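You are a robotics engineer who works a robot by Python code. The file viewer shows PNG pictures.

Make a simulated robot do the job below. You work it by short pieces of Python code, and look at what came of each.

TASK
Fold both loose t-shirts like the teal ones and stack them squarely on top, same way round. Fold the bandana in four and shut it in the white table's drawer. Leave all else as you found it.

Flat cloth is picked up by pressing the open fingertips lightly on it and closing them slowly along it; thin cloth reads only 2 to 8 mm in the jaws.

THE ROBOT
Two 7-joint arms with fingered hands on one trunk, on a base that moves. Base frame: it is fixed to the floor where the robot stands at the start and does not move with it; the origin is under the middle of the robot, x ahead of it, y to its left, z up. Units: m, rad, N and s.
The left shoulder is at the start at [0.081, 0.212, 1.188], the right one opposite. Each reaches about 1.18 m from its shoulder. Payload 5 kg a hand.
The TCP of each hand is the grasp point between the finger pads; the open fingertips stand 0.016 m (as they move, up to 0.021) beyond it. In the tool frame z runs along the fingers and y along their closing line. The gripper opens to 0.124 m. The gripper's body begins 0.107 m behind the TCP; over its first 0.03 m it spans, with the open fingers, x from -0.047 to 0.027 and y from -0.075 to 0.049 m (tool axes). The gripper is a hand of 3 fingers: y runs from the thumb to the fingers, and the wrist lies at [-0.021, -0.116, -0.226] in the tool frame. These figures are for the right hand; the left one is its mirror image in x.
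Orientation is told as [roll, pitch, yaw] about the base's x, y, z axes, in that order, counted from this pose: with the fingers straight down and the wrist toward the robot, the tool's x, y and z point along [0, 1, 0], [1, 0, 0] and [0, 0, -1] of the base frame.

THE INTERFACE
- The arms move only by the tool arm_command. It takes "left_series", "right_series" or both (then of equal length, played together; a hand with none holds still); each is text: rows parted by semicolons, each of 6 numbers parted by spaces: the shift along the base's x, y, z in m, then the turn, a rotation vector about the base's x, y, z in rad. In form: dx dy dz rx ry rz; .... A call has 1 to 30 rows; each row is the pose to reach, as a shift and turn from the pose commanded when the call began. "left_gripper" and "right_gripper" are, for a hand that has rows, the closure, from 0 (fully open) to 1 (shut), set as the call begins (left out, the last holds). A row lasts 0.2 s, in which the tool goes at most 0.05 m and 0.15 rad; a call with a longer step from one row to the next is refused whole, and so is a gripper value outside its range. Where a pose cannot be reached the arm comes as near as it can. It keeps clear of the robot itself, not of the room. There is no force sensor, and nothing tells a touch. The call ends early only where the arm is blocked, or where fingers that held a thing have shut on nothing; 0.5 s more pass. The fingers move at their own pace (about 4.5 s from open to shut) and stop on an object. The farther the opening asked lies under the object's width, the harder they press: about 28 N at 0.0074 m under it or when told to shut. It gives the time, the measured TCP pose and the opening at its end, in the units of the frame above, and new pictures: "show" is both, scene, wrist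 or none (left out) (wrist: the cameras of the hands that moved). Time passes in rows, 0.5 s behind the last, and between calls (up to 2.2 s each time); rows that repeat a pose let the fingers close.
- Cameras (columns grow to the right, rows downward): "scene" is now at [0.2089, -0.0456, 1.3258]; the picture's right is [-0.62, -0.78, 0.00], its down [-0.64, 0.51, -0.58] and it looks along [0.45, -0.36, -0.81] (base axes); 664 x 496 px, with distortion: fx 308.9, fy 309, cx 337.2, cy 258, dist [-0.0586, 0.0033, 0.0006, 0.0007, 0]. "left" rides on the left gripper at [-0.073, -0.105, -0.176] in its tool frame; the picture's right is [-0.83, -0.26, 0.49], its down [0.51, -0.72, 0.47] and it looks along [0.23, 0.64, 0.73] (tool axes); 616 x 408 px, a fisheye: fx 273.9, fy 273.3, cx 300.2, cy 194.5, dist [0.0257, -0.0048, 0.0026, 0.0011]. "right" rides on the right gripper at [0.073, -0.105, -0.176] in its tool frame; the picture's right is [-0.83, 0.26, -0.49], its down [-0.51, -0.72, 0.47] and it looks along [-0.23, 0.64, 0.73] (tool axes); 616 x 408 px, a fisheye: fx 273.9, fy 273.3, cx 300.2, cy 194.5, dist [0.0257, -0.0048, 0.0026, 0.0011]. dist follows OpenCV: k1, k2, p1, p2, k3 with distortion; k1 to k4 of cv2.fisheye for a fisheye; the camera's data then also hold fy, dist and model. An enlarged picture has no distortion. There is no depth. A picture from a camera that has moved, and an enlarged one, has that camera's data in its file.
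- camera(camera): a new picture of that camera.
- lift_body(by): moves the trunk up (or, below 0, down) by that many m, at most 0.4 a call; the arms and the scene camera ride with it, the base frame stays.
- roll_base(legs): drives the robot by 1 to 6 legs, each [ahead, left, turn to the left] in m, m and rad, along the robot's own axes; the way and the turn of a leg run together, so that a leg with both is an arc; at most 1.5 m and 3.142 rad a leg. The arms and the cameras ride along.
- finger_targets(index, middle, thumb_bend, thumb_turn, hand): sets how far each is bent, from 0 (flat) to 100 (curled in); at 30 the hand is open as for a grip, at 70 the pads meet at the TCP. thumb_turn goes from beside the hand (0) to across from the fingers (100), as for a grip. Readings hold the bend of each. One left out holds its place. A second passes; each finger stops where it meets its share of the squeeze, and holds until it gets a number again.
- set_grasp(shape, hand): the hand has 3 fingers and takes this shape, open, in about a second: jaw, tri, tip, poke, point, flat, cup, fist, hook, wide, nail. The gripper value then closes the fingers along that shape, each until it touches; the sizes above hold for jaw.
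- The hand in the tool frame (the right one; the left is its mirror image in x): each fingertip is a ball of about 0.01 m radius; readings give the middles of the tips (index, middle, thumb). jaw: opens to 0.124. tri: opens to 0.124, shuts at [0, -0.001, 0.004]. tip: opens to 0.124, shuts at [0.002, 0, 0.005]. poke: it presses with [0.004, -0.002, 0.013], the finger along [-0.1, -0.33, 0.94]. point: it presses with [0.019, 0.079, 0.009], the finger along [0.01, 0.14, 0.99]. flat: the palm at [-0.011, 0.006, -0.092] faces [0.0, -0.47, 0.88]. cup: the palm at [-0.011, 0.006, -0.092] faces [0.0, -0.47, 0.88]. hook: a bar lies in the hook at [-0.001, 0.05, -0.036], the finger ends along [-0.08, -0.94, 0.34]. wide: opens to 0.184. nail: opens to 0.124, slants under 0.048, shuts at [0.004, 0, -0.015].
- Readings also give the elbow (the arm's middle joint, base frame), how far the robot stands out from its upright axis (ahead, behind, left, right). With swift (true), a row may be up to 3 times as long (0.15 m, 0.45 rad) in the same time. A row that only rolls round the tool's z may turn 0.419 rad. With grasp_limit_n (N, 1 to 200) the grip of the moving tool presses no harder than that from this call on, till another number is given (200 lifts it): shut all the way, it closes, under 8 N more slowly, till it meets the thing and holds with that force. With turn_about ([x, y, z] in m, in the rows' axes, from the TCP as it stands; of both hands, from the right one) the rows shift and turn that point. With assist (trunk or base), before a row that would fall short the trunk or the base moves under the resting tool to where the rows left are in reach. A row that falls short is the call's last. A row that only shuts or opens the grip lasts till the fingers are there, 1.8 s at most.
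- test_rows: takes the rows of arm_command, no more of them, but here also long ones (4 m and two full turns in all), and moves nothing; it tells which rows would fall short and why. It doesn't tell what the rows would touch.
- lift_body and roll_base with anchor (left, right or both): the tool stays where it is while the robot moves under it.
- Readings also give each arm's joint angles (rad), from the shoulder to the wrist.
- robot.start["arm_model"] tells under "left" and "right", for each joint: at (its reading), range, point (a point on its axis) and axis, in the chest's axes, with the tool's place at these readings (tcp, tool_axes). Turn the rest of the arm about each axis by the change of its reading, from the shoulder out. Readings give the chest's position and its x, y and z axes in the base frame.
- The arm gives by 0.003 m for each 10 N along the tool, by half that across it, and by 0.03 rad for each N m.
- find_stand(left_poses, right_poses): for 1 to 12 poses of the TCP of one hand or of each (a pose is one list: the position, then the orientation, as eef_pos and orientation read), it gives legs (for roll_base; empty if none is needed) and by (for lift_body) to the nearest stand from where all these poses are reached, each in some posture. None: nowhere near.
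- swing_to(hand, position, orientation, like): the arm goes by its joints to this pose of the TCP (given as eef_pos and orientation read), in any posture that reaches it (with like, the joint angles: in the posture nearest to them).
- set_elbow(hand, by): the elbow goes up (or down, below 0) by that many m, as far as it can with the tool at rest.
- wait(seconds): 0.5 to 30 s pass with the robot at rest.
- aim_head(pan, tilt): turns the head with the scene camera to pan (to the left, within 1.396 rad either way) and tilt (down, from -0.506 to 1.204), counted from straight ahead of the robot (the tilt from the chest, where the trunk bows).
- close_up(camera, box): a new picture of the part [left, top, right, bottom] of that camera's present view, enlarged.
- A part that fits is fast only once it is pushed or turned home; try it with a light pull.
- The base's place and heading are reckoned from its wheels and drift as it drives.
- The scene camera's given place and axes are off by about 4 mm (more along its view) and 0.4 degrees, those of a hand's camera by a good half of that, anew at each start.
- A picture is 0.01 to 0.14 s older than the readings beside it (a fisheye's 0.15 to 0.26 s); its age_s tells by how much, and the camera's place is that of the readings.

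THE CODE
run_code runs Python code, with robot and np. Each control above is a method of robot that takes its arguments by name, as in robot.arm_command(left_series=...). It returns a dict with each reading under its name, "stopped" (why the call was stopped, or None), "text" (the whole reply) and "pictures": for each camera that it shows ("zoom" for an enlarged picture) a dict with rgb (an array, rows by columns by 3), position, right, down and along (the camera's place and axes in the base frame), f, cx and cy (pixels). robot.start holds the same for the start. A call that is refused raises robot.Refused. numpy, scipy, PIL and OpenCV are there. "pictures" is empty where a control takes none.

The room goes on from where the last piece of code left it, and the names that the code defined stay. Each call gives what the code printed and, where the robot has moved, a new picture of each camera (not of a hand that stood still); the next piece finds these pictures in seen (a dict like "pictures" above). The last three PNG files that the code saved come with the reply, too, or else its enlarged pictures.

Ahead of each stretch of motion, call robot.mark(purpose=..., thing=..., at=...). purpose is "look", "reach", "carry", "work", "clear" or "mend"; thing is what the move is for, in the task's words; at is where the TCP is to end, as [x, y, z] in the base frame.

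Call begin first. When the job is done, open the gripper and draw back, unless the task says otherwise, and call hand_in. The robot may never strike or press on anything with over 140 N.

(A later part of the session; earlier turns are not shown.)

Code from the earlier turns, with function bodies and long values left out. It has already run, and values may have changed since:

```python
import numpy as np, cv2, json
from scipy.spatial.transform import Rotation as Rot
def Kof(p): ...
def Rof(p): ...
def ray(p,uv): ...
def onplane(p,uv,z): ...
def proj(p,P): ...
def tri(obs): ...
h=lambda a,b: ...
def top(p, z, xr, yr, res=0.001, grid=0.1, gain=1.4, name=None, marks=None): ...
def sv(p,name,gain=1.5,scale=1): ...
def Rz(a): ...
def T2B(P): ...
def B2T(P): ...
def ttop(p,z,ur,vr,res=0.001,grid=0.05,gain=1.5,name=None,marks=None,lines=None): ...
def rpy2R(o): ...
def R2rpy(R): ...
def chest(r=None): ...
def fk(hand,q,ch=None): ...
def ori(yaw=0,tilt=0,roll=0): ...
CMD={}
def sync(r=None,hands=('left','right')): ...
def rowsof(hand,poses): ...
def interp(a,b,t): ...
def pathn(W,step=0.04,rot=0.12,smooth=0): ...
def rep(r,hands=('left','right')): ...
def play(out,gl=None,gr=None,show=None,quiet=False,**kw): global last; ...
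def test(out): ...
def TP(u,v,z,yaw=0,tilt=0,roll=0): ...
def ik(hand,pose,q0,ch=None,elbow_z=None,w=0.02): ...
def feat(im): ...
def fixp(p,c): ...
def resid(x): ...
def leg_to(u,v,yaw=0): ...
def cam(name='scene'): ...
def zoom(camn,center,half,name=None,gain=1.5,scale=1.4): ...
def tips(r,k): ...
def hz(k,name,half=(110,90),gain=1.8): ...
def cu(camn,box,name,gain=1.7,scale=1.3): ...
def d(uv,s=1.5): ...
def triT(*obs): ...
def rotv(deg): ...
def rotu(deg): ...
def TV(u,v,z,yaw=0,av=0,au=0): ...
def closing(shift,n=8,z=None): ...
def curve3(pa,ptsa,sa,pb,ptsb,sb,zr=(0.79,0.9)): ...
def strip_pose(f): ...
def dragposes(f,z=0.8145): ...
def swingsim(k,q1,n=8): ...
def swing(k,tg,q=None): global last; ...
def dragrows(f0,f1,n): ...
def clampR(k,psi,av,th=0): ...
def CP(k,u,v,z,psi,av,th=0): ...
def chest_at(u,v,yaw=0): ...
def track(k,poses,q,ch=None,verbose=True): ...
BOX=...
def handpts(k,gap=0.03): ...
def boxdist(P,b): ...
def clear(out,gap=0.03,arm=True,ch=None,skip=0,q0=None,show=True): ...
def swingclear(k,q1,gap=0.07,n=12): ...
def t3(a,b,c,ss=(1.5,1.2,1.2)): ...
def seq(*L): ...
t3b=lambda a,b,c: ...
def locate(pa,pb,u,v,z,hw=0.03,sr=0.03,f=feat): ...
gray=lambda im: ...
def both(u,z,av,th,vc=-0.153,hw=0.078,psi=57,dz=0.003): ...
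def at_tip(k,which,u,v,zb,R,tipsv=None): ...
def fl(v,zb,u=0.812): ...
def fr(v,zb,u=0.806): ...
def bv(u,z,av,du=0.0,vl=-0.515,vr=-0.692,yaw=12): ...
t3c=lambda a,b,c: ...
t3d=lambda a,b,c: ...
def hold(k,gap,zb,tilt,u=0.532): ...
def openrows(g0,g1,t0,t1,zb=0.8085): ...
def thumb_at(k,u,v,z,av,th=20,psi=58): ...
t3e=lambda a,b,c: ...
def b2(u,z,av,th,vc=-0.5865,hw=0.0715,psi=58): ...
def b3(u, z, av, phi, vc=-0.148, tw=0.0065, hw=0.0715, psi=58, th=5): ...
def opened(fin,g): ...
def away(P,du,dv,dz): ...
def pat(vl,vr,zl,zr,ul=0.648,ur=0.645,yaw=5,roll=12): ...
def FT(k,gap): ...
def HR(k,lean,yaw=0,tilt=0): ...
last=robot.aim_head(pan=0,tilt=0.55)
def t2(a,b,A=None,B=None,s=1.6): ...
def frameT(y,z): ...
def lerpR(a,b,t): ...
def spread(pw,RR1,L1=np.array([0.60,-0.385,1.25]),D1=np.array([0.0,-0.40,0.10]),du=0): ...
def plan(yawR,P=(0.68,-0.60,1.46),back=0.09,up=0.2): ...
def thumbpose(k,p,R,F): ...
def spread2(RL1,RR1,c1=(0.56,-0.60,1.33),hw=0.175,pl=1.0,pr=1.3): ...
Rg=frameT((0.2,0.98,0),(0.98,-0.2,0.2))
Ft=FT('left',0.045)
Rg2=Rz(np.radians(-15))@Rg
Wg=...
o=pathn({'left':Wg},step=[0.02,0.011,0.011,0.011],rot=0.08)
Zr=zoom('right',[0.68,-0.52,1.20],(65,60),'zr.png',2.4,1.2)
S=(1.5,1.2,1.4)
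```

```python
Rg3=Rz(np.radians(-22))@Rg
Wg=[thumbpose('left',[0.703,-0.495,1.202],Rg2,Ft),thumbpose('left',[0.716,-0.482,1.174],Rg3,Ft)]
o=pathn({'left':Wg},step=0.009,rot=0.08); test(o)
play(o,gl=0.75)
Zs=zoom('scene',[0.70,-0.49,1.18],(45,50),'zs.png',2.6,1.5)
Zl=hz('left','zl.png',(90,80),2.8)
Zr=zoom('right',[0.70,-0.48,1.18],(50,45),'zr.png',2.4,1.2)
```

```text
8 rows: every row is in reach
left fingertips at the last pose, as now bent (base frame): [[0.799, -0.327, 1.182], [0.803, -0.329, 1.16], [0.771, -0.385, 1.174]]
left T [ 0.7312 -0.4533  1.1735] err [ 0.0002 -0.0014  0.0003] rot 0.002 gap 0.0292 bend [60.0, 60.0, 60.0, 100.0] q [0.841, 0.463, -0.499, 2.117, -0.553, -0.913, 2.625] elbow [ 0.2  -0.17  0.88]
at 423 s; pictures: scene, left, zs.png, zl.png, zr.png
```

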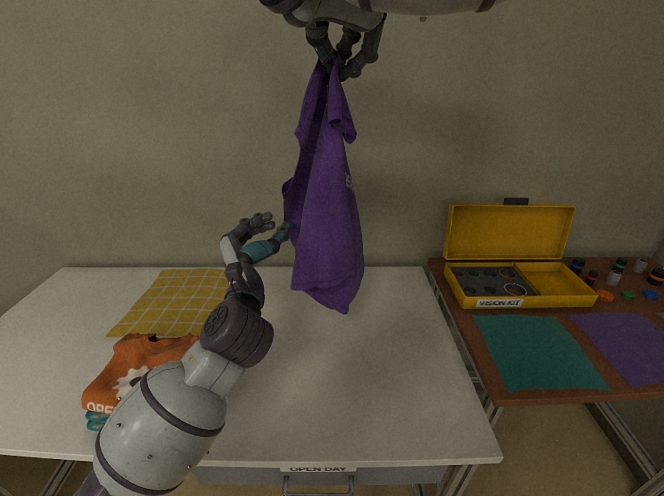

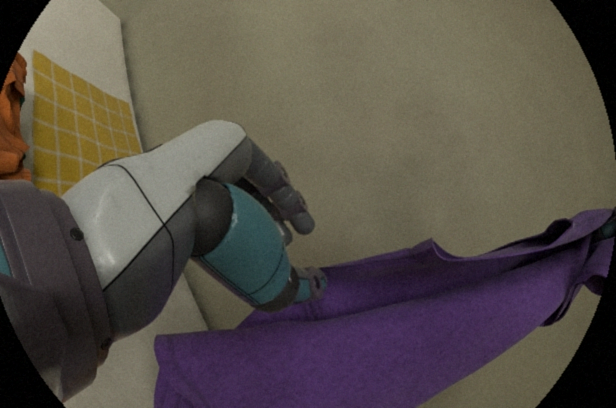

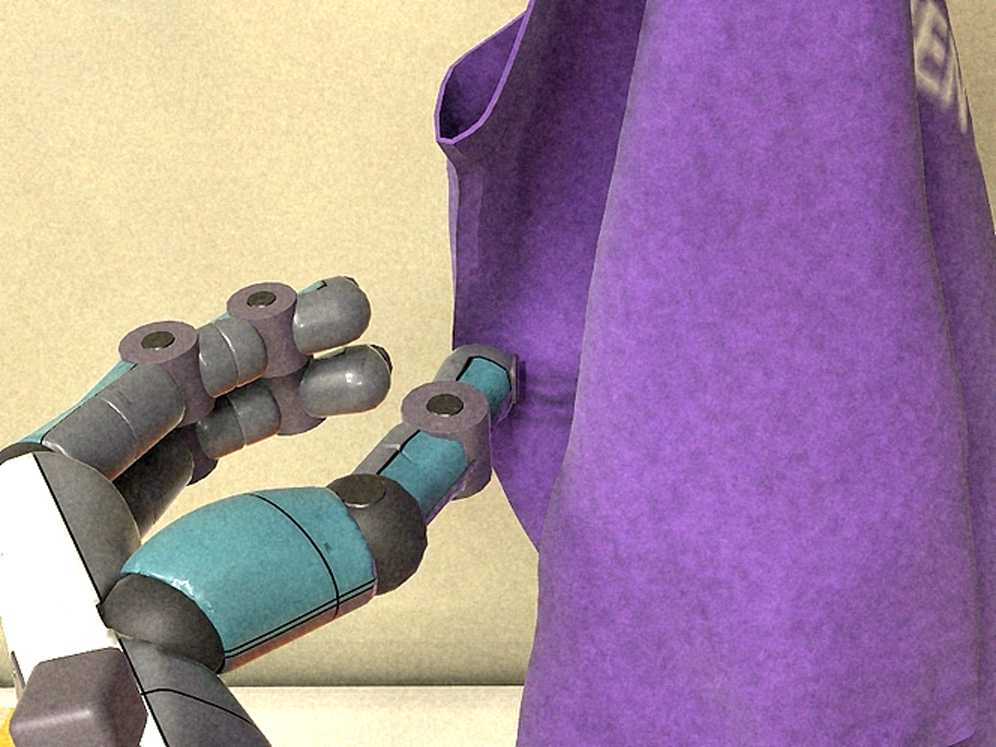

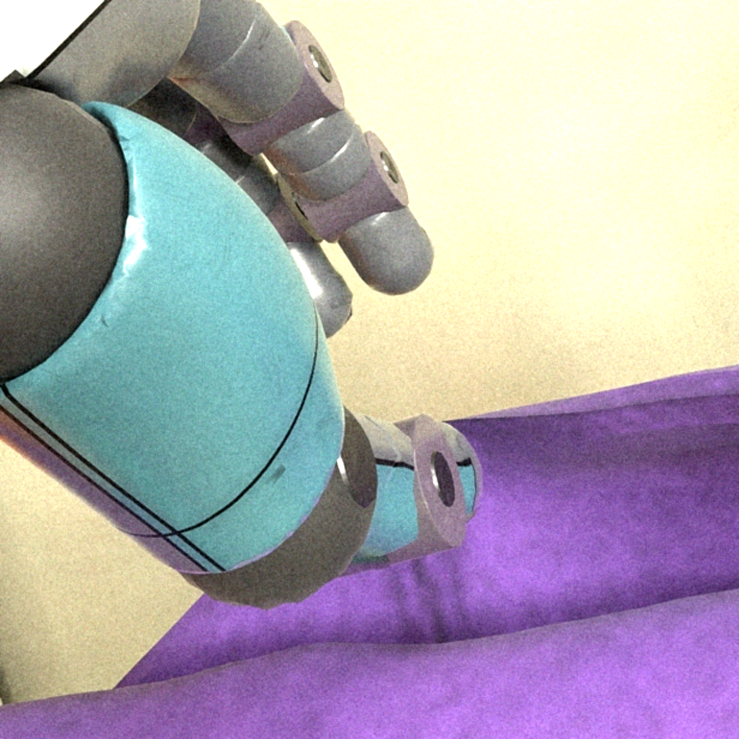

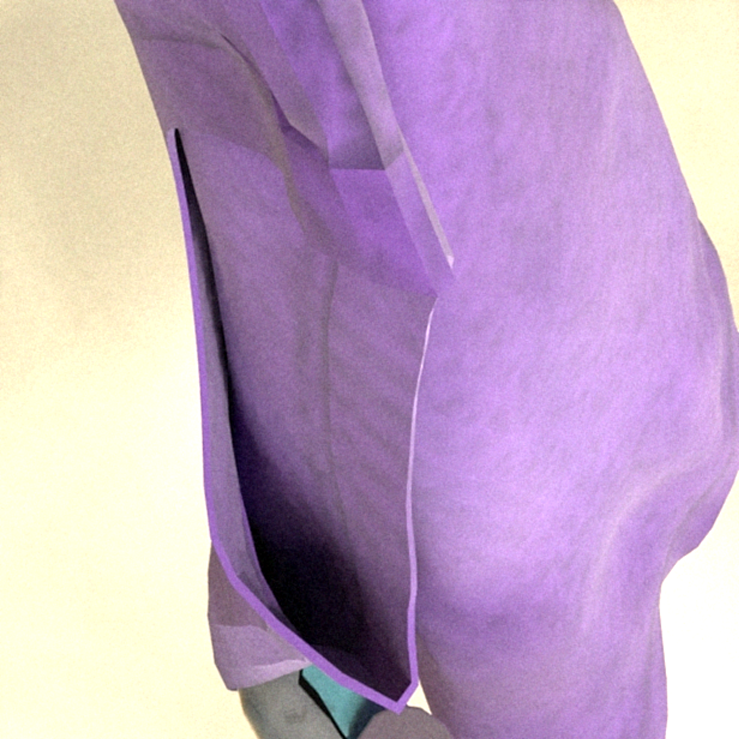

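```python
S=(1.5,1.2,1.2)
print(tips(last,'left'))
print('thumb px',proj(Zs,[T2B(tips(last,'left')[2])])*1.5,proj(Zr,[T2B(tips(last,'left')[2])])*1.2,proj(Zl,[T2B(tips(last,'left')[2])])*1.2)
print('neck',t3((445,143),(402,710),None,S))
print('rim at thumb',t3((453,345),(230,688),(450,420),S))
for name,uv in (('sh',(230,688)),('w',(210,610)),('w2',(212,545)),('cs',(305,662))):
    print(name,[B2T(onplane(Zr,[d(uv,1.2)],z))[0].round(3).tolist() for z in (1.24,1.21,1.18,1.15)])
```

```text
[[ 0.7474 -0.4343  1.182 ]
 [ 0.7512 -0.4367  1.16  ]
 [ 0.7206 -0.4772  1.174 ]]
thumb px [[468.8143 368.7392]] [[281.8132 687.1799]] [[413.8736 460.2364]]
neck (array([ 0.6802, -0.4838,  1.253 ]), array([0.0006, 0.0006]))
rim at thumb (array([ 0.7264, -0.4729,  1.1813]), array([0.0025, 0.001 , 0.002 ]))
sh [[0.709, -0.473, 1.24], [0.718, -0.473, 1.21], [0.728, -0.473, 1.18], [0.737, -0.473, 1.15]]
w [[0.716, -0.479, 1.24], [0.726, -0.479, 1.21], [0.736, -0.48, 1.18], [0.746, -0.48, 1.15]]
w2 [[0.72, -0.486, 1.24], [0.73, -0.487, 1.21], [0.74, -0.488, 1.18], [0.75, -0.489, 1.15]]
cs [[0.699, -0.481, 1.24], [0.708, -0.482, 1.21], [0.716, -0.482, 1.18], [0.725, -0.483, 1.15]]
at 423 s; pictures: none, as the robot has not moved
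```

```python
Rg4=Rz(np.radians(-38))@Rg; F2=FT('left',0.029)
Wg=[thumbpose('left',[0.729,-0.503,1.174],Rg4,F2)]
o=pathn({'left':Wg},step=0.012,rot=0.1); test(o)
play(o)
Zs=zoom('scene',[0.70,-0.49,1.18],(45,50),'zs.png',2.6,1.5)
Zl=hz('left','zl.png',(90,80),2.8)
Zr=zoom('right',[0.72,-0.47,1.18],(50,45),'zr.png',2.4,1.2)
print(tips(last,'left'))
```

```text
3 rows: every row is in reach
left fingertips at the last pose, as now bent (base frame): [[0.82, -0.367, 1.182], [0.823, -0.369, 1.16], [0.787, -0.405, 1.174]]
left T [ 0.7461 -0.4845  1.1736] err [ 0.0004 -0.001   0.0004] rot 0.003 gap 0.0292 bend [60.0, 60.0, 60.0, 100.0] q [0.89, 0.545, -0.504, 2.047, -0.283, -0.639, 2.578] elbow [ 0.22 -0.14  0.91]
[[ 0.7669 -0.4707  1.1822]
 [ 0.77   -0.474   1.1602]
 [ 0.7294 -0.5045  1.174 ]]
at 425 s; pictures: scene, left, zs.png, zl.png, zr.png
```

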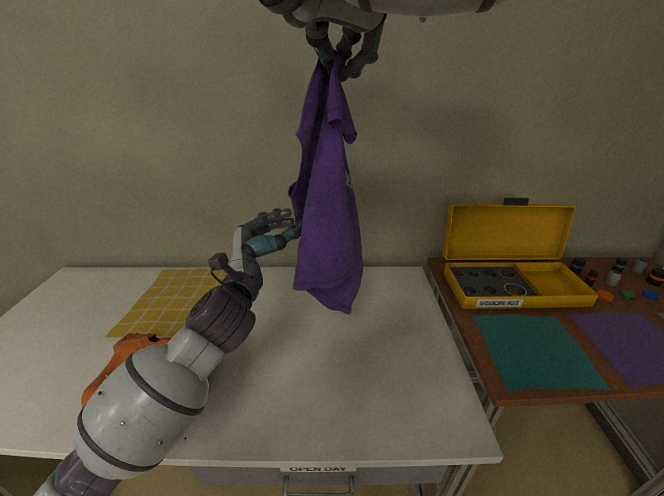

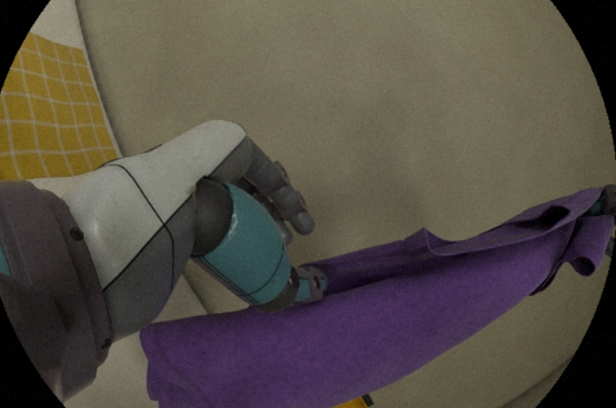

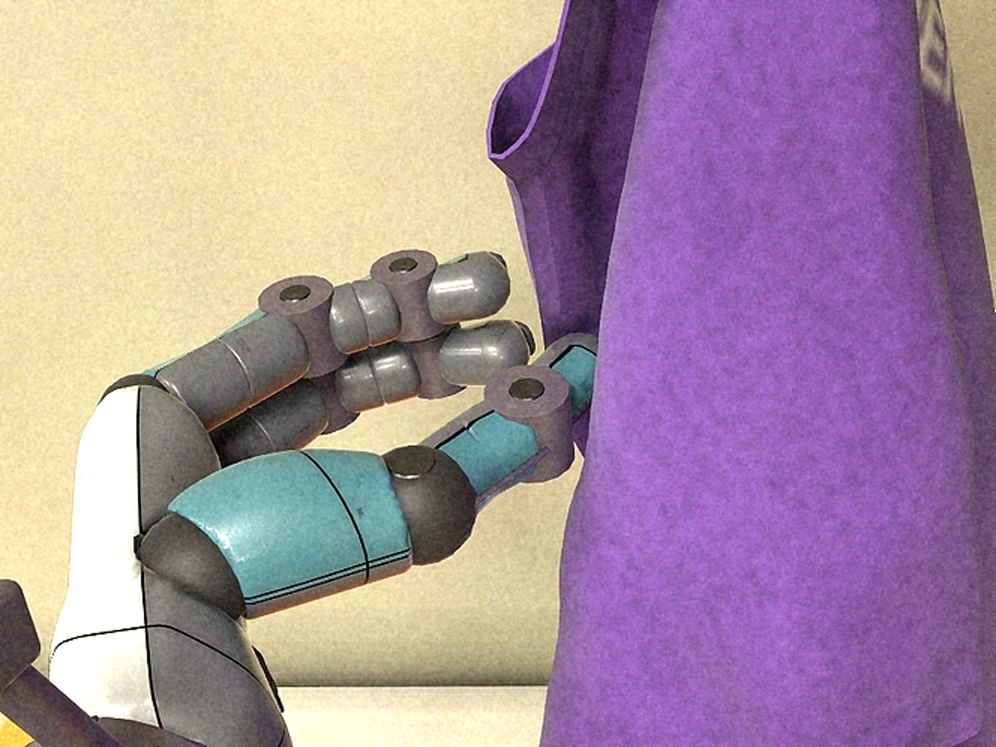

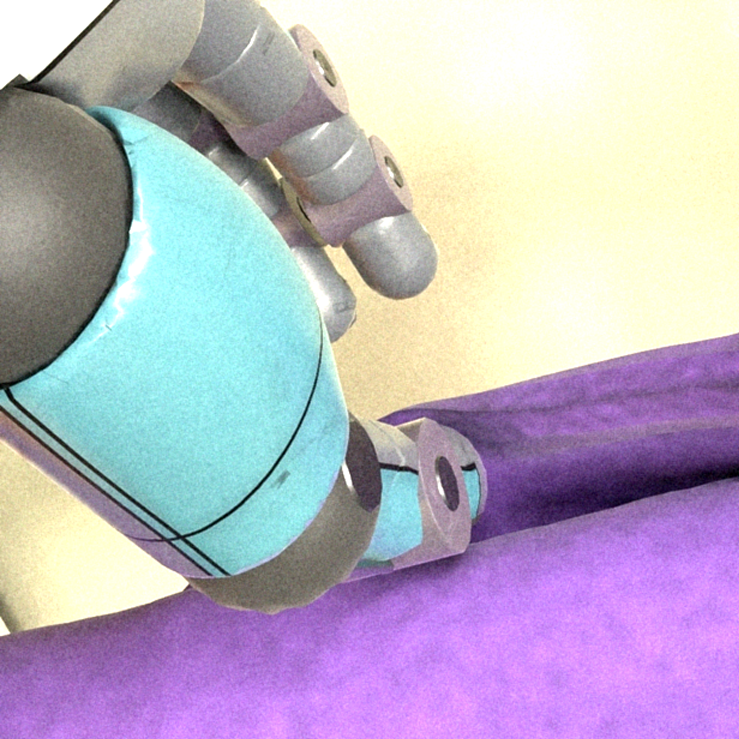

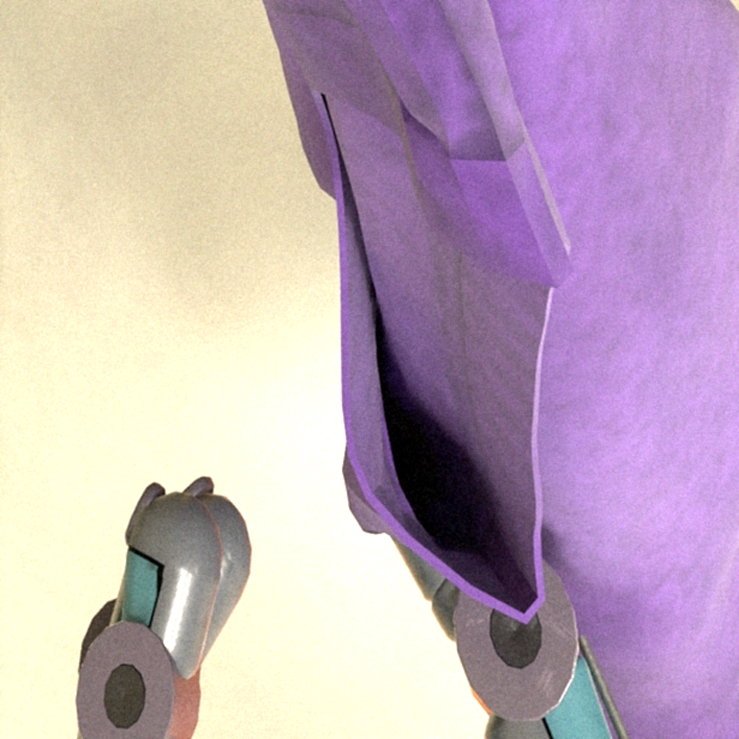

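```python
p,R=CMD['left']; zdir=R[:,2].copy(); zdir[2]=0; zdir/=np.linalg.norm(zdir); y=R[:,1]
p1=p+0.030*zdir-0.006*y
rows=[(p1,R)]+[(p1-0.0085*y*min(1,(i+1)/4),R) for i in range(7)]
play({'left':rows},gl=1.0)
Zs=zoom('scene',[0.72,-0.50,1.18],(45,50),'zs.png',2.6,1.5)
Zl=hz('left','zl.png',(90,80),2.8)
Zr=zoom('right',[0.74,-0.50,1.18],(50,45),'zr.png',2.4,1.2)
print(tips(last,'left'))
```

```text
left T [ 0.7537 -0.5177  1.1738] err [-0.0003 -0.0021  0.0006] rot 0.002 gap 0.0 bend [69.0, 71.0, 70.0, 100.0] q [0.92, 0.48, -0.539, 2.021, -0.318, -0.665, 2.56] elbow [ 0.23 -0.17  0.9 ]
[[ 0.7603 -0.5175  1.1849]
 [ 0.7606 -0.5212  1.1604]
 [ 0.7489 -0.5276  1.1742]]
at 428 s; pictures: scene, left, zs.png, zl.png, zr.png
```

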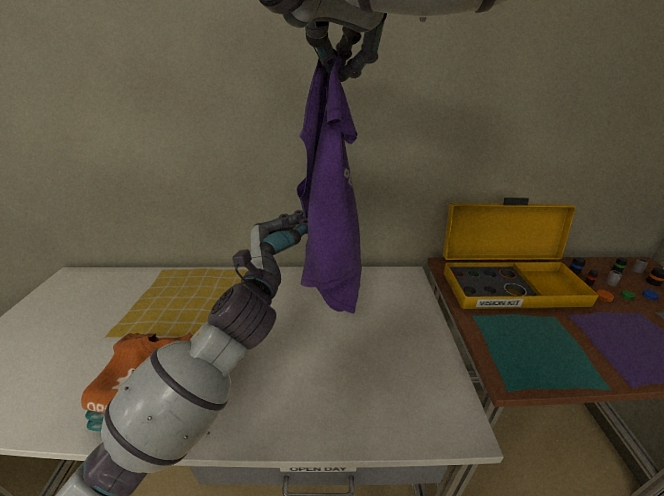

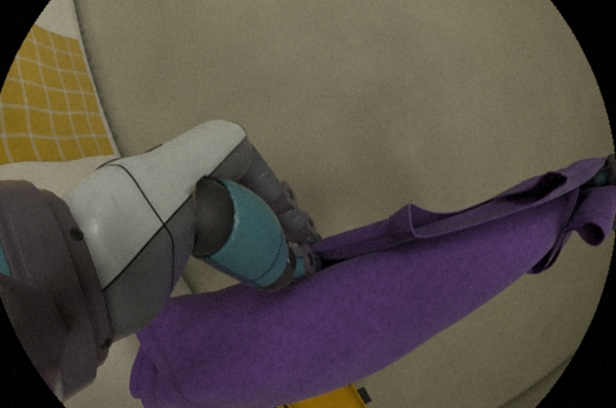

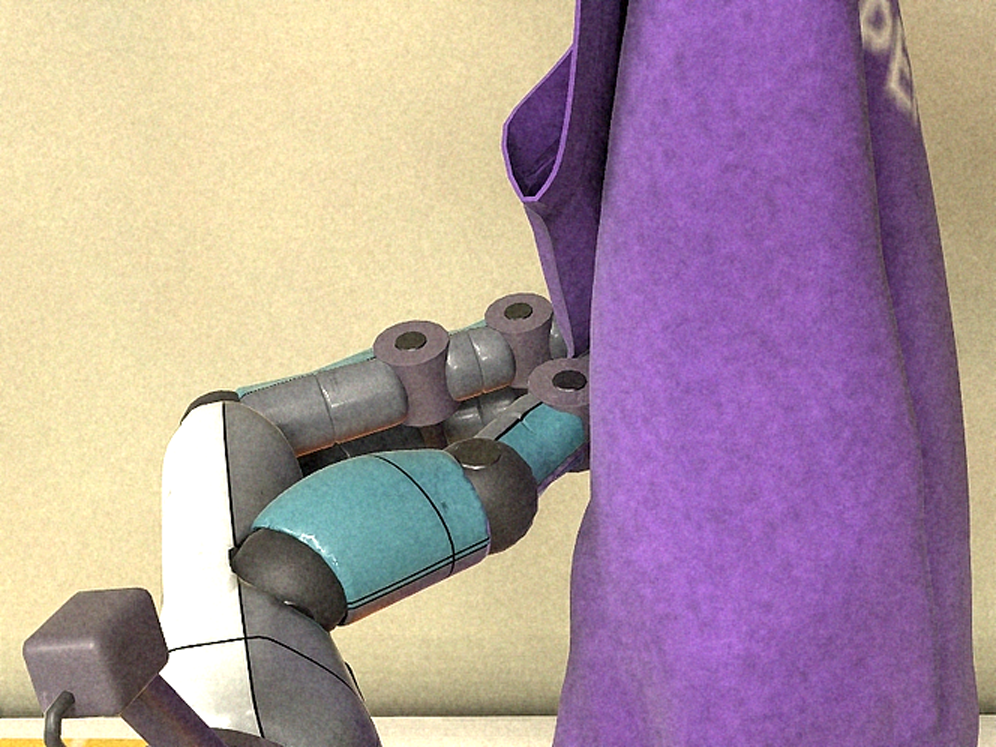

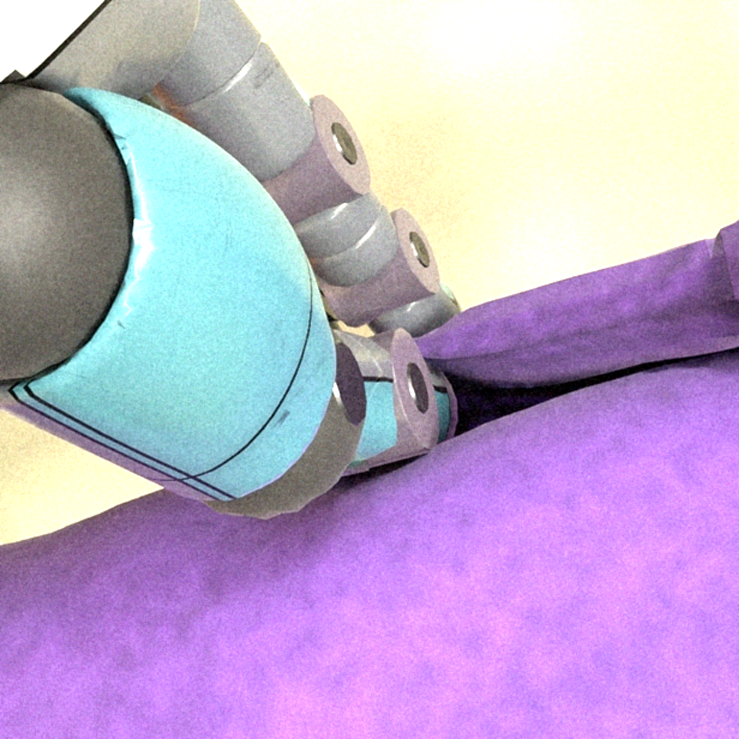

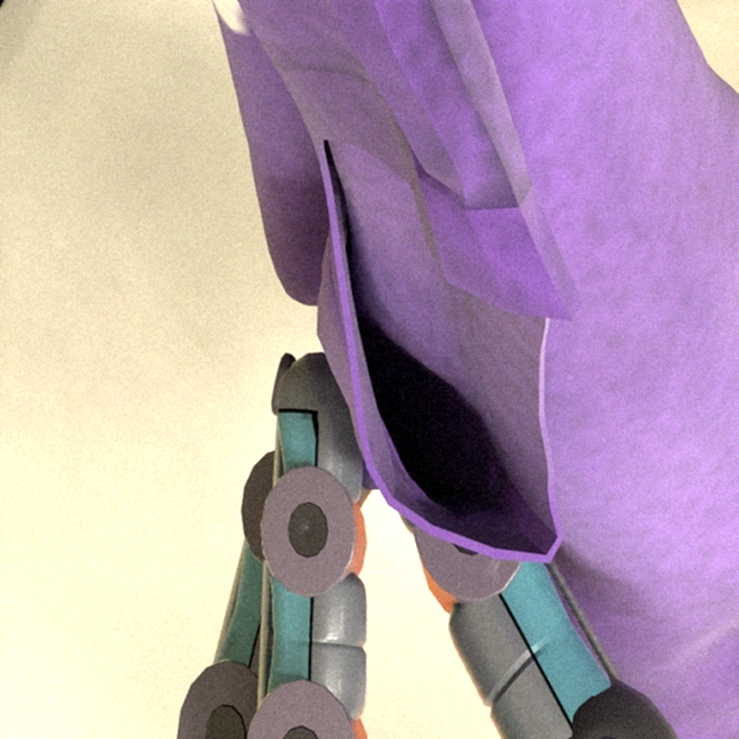

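```python
Lp,Rp=B2T(CMD['left'][0]),B2T(CMD['right'][0]); print(np.linalg.norm(Lp-Rp))
o=spread2(HR('left',38,-3,22),HR('right',38,-3,22),c1=(0.58,-0.60,1.33),hw=0.153,pl=1.1); r=test(o); clear(o,gap=0.004)
if 'every row' in r['text']:
    robot.mark(purpose='work',thing='purple t-shirt, open it out by both shoulders',at=[float(x) for x in o['left'][-1][0]])
    play(o)
    Zs=zoom('scene',[0.58,-0.60,1.13],(210,190),'zs.png',2.0,1.6)
    Zr=zoom('right',[0.58,-0.60,1.22],(170,150),'zr.png',2.4,1.2)
    Zl=zoom('left',[0.58,-0.60,1.22],(170,150),'zl.png',2.4,1.2)
```

```text
0.29722292698752234
16 rows: every row is in reach
left fingertips at the last pose, as now bent (base frame): [[0.641, -0.379, 1.333], [0.634, -0.36, 1.318], [0.625, -0.378, 1.324]]
right fingertips at the last pose, as now bent (base frame): [[0.682, -0.664, 1.333], [0.681, -0.684, 1.317], [0.668, -0.671, 1.323]]
left clear {} ik worst 0.0 q end [ 1.75  1.04 -0.79  2.35  0.97 -1.35  1.64]
right clear {} ik worst 0.0 q end [ 2.54  1.25 -1.69  2.34  1.05 -0.99  1.78]
left T [ 0.5796 -0.4493  1.3295] err [-0.0001 -0.0023 -0.0005] rot 0.004 gap 0.0 bend [69.0, 71.0, 70.0, 100.0] q [1.766, 1.042, -0.805, 2.353, 0.965, -1.347, 1.642] elbow [0.26 0.03 1.23]
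right T [ 0.5799 -0.7545  1.3295] err [ 0.0001 -0.0015 -0.0005] rot 0.009 gap 0.0 bend [70.0, 72.0, 70.0, 100.0] q [2.52, 1.257, -1.672, 2.347, 1.038, -0.986, 1.784] elbow [ 0.16 -1.24  1.36]
at 433 s; pictures: scene, right, left, zs.png, zr.png, zl.png
```

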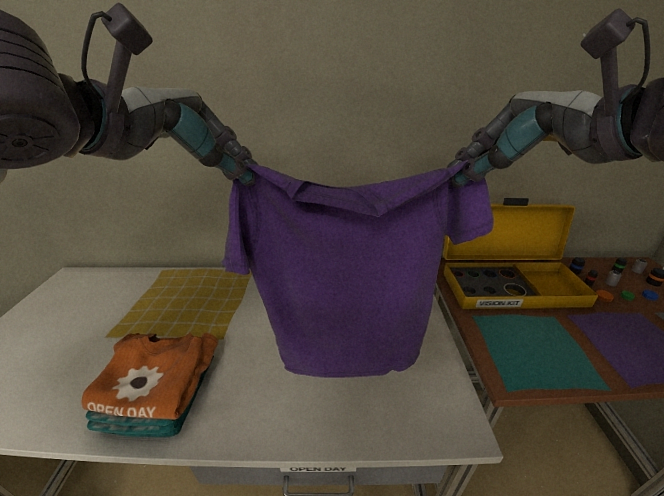

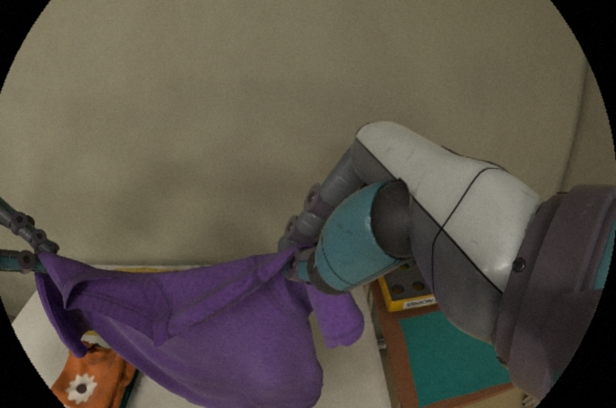

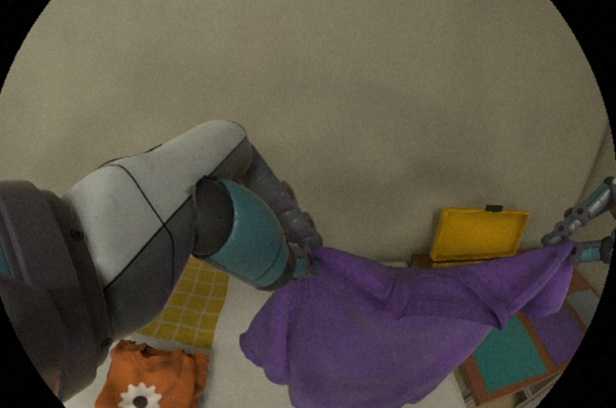

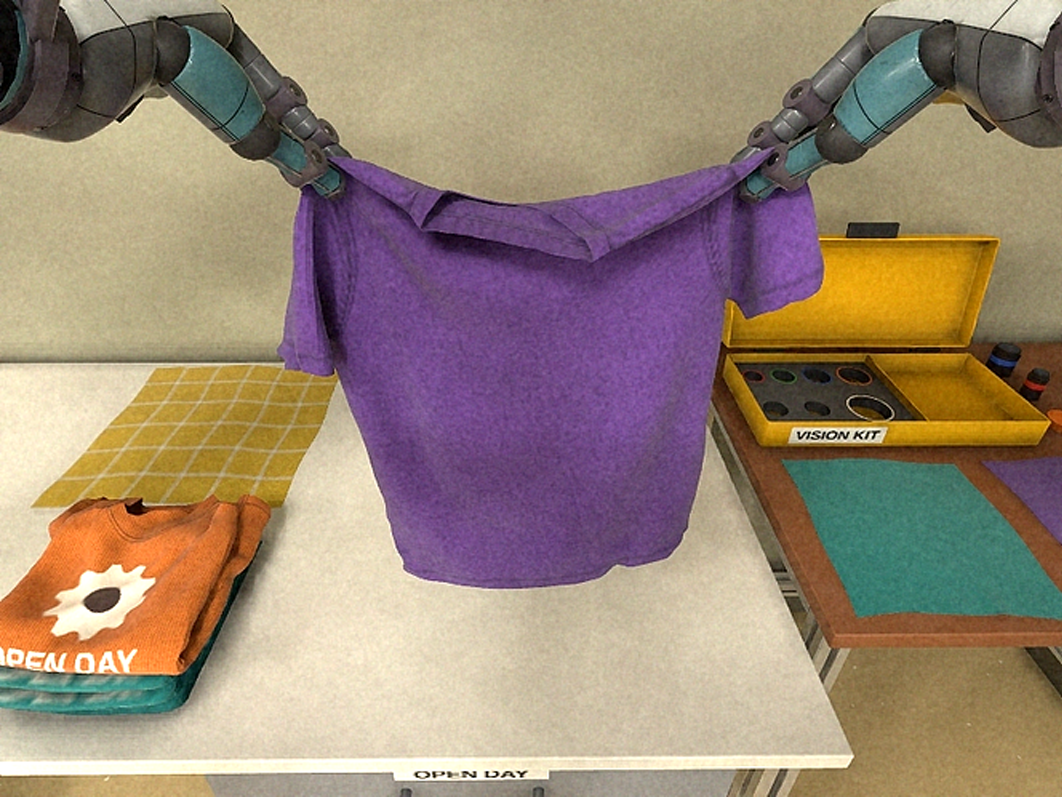

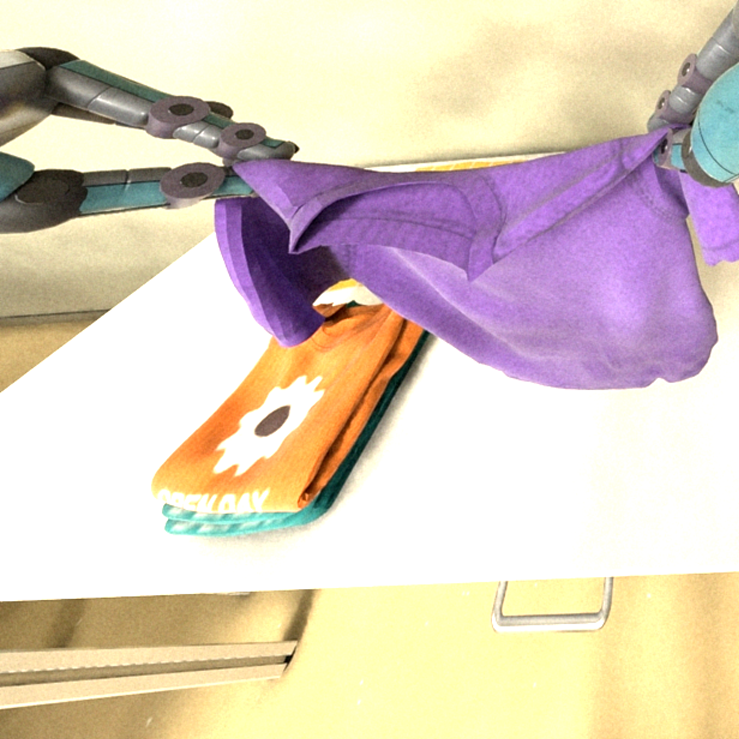

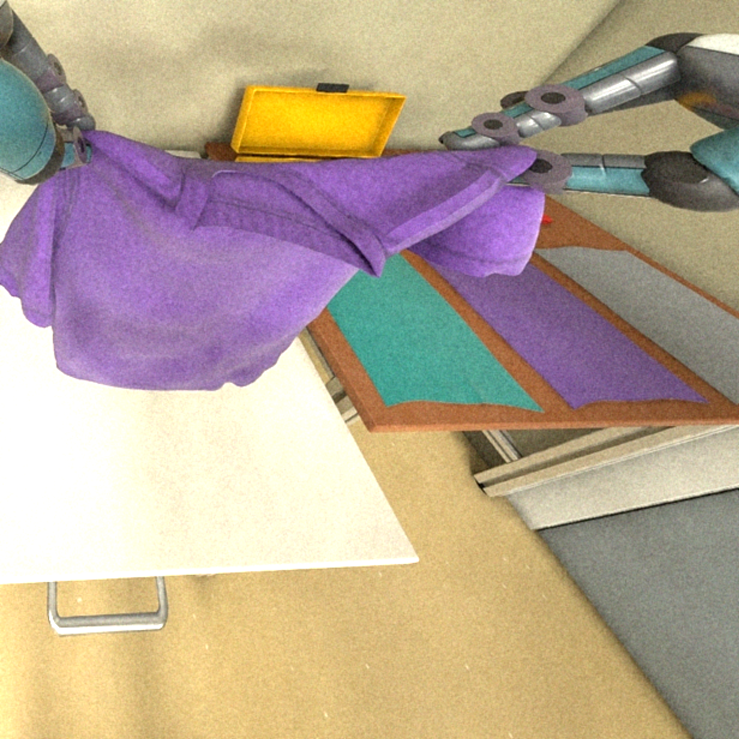

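```python
BOX.pop('purple',None); BOX['case']=((0.85,1.25),(-1.4,-0.96),(0.8,0.91)); BOX['lid']=((1.03,1.25),(-1.4,-0.96),(0.8,1.15))
def sh2(u,z,av,psi=40,hw=0.161,vc=-0.60,th=0): return both(u,z,av,th,vc=vc,hw=hw,psi=psi,dz=0.0)
print(Rot.from_matrix(sh2(0.58,1.33,-68,38)['left'][1]@CMD['left'][1].T).as_rotvec())
Wl=seq(sh2(0.50,1.31,-95,45),sh2(0.40,1.28,-125,50),sh2(0.385,1.10,-128,50),sh2(0.39,0.95,-125,48),sh2(0.46,0.895,-125,45),sh2(0.65,0.875,-128,45),sh2(0.81,0.865,-128,45))
o=pathn(Wl,step=[0.025,0.025,0.035,0.035,0.03,0.03,0.025],smooth=2); test(o); clear(o,gap=0.004)
```

```text
[ 0.0582 -0.0706 -0.2835]
38 rows: every row is in reach
left fingertips at the last pose, as now bent (base frame): [[0.866, -0.339, 0.863], [0.85, -0.322, 0.852], [0.849, -0.334, 0.869]]
right fingertips at the last pose, as now bent (base frame): [[0.91, -0.637, 0.866], [0.9, -0.657, 0.853], [0.896, -0.647, 0.869]]
left clear {'table': (0.036, 37, 1), 'teal': (0.049, 31, 11)} ik worst 0.0 q end [ 1.5   0.55 -1.06  1.    1.64 -1.22  0.73]
right clear {'table': (0.036, 37, 1)} ik worst 0.0 q end [ 1.81  0.63 -1.76  0.97  2.24 -0.98  0.56]
at 434 s; pictures: scene
```

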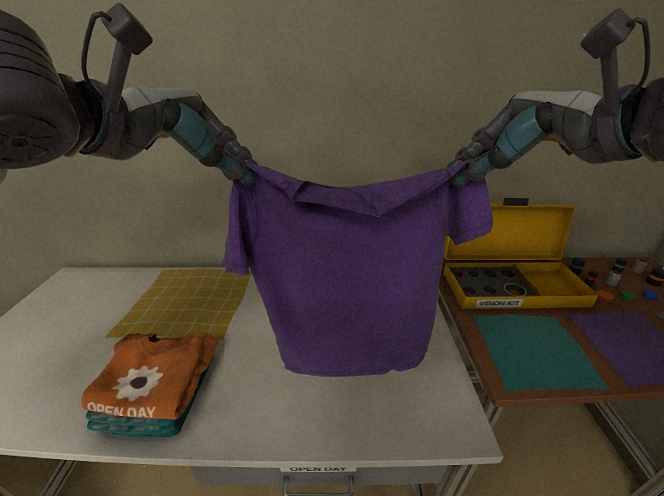

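```python
Wa=seq(sh2(0.50,1.31,-95,42),sh2(0.395,1.28,-125,45),sh2(0.38,1.14,-128,42))
o=pathn(Wa,step=[0.022,0.022,0.03],smooth=2); r=test(o); clear(o,gap=0.004)
if 'every row' in r['text']:
    robot.mark(purpose='carry',thing='purple t-shirt, lay it face down on the table',at=[float(x) for x in T2B([0.82,-0.44,0.85])])
    play(o)
    last=robot.aim_head(pan=0,tilt=0.9)
    Zs=zoom('scene',[0.38,-0.60,0.98],(230,170),'zs.png',2.0,1.6)
    Zr=zoom('right',[0.38,-0.60,0.95],(150,140),'zr.png',2.4,1.2)
    Zl=zoom('left',[0.38,-0.60,0.95],(150,140),'zl.png',2.4,1.2)
```

```text
15 rows: every row is in reach
left fingertips at the last pose, as now bent (base frame): [[0.44, -0.403, 1.138], [0.425, -0.385, 1.128], [0.423, -0.398, 1.144]]
right fingertips at the last pose, as now bent (base frame): [[0.484, -0.7, 1.14], [0.475, -0.722, 1.129], [0.47, -0.711, 1.144]]
left clear {} ik worst 0.0 q end [ 1.48  1.3  -0.83  2.41  1.83 -1.28  1.52]
right clear {} ik worst 0.0 q end [ 2.37  1.44 -1.79  2.38  1.96 -1.11  1.35]
left T [ 0.3794 -0.4411  1.1396] err [-0.0003 -0.0021 -0.0004] rot 0.004 gap 0.0 bend [69.0, 71.0, 70.0, 100.0] q [1.477, 1.295, -0.824, 2.41, 1.826, -1.281, 1.529] elbow [0.15 0.08 1.21]
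right T [ 0.3808 -0.7621  1.1405] err [ 0.0009 -0.001   0.0005] rot 0.004 gap 0.0 bend [70.0, 72.0, 70.0, 100.0] q [2.365, 1.44, -1.785, 2.382, 1.962, -1.119, 1.356] elbow [ 0.1  -1.26  1.3 ]
at 441 s; pictures: scene, right, left, zs.png, zr.png, zl.png
```

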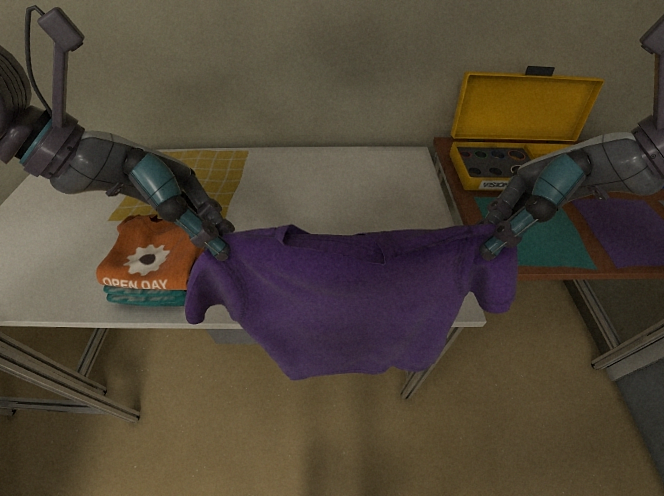

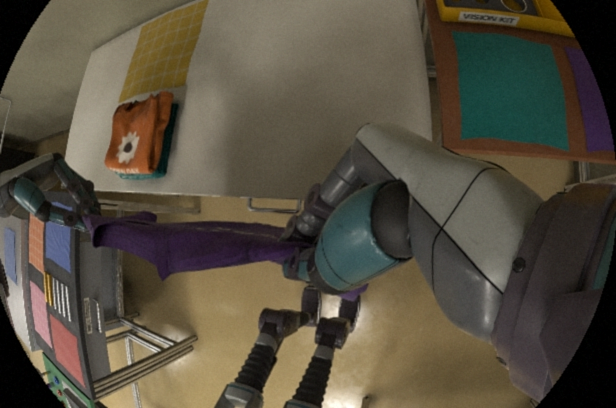

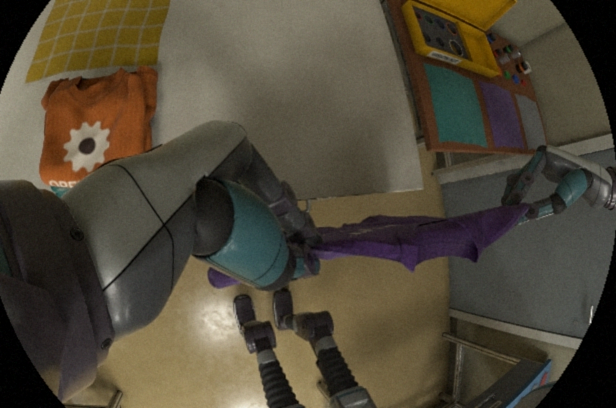

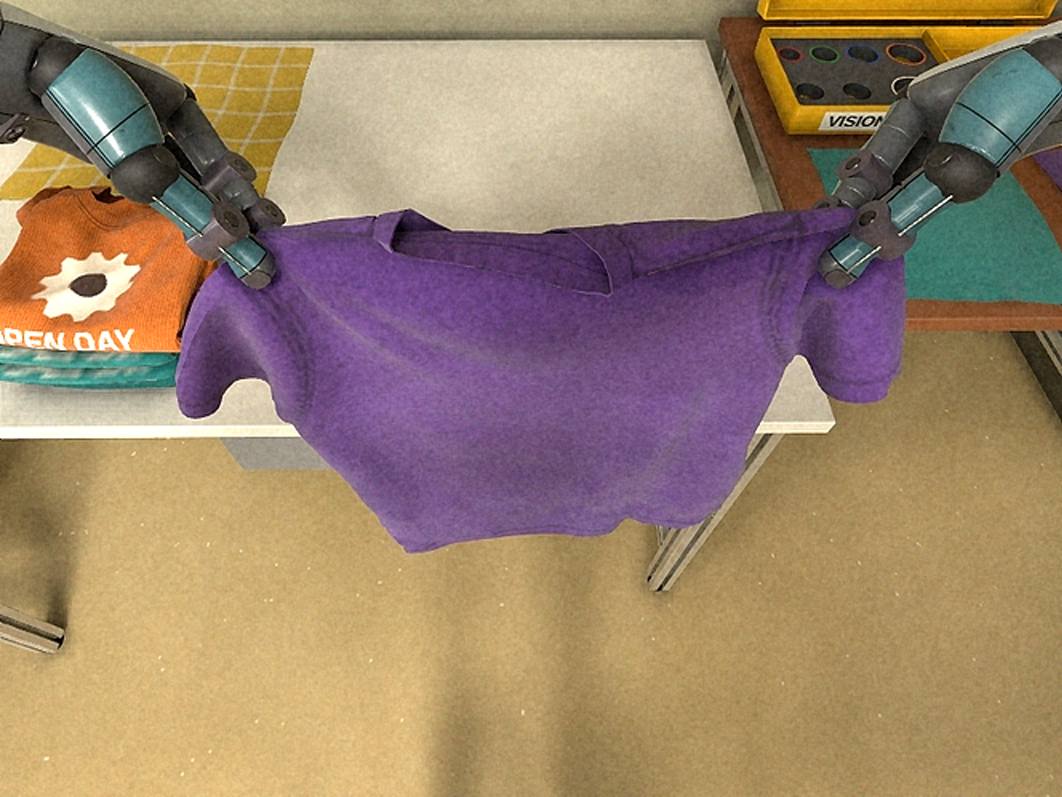

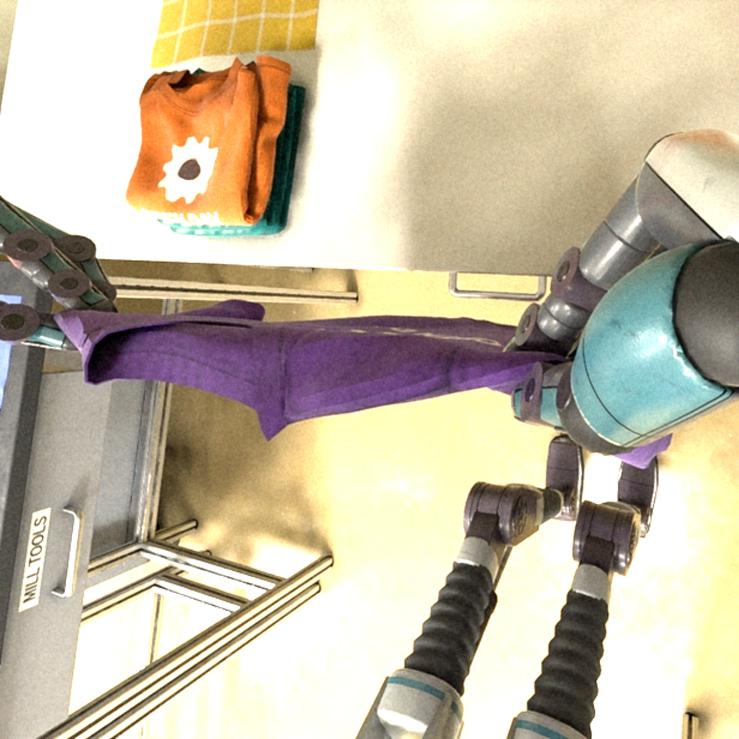

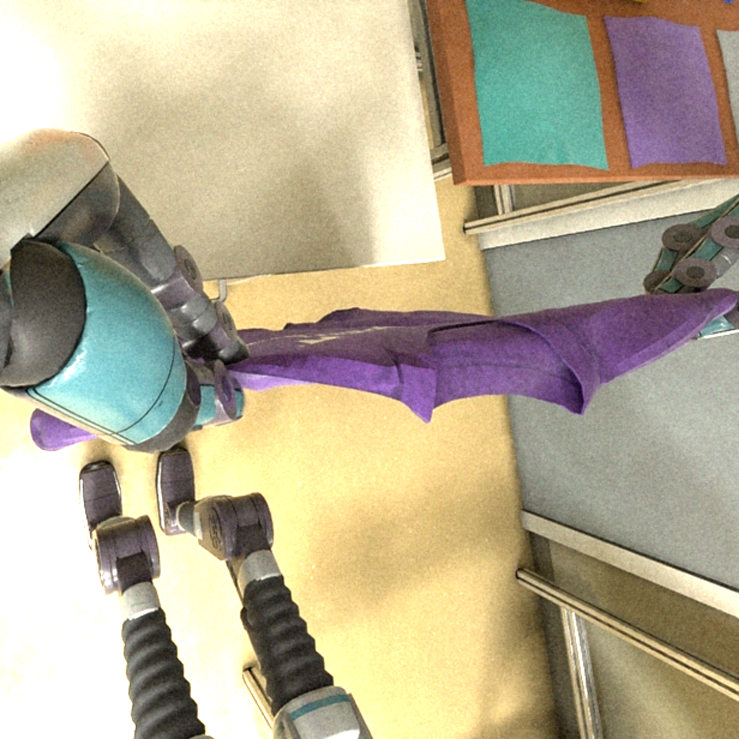

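```python
Wb=seq(sh2(0.41,1.06,-128,38),sh2(0.52,1.02,-128,34),sh2(0.66,0.94,-128,32),sh2(0.775,0.875,-128,32))
o=pathn(Wb,step=[0.028,0.028,0.025,0.02],smooth=2); r=test(o); clear(o,gap=0.004)
if 'every row' in r['text']:
    play(o)
    Zs=zoom('scene',[0.62,-0.60,0.81],(150,112),'zs.png',2.0,1.6)
    Zr=zoom('right',[0.72,-0.62,0.83],(170,150),'zr.png',2.4,1.2)
    Zl=zoom('left',[0.72,-0.58,0.83],(170,150),'zl.png',2.4,1.2)
```

```text
23 rows: every row is in reach
left fingertips at the last pose, as now bent (base frame): [[0.829, -0.345, 0.871], [0.817, -0.324, 0.864], [0.814, -0.339, 0.879]]
right fingertips at the last pose, as now bent (base frame): [[0.873, -0.642, 0.874], [0.867, -0.665, 0.865], [0.861, -0.653, 0.879]]
left clear {'table': (0.048, 22, 1)} ik worst 0.0 q end [ 1.53  0.57 -1.09  1.12  1.5  -1.35  0.76]
right clear {'table': (0.048, 22, 1)} ik worst 0.0 q end [ 1.89  0.65 -1.81  1.11  2.05 -1.04  0.64]
left T [ 0.7745 -0.4411  0.8749] err [-0.0002 -0.0022 -0.0001] rot 0.003 gap 0.0 bend [69.0, 71.0, 70.0, 100.0] q [1.529, 0.572, -1.089, 1.131, 1.501, -1.344, 0.761] elbow [ 0.38 -0.14  1.1 ]
right T [ 0.776  -0.7627  0.874 ] err [ 0.0012 -0.0015 -0.001 ] rot 0.003 gap 0.0 bend [70.0, 72.0, 70.0, 100.0] q [1.901, 0.648, -1.827, 1.105, 2.072, -1.038, 0.627] elbow [ 0.4  -1.05  1.22]
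at 447 s; pictures: scene, right, left, zs.png, zr.png, zl.png
```

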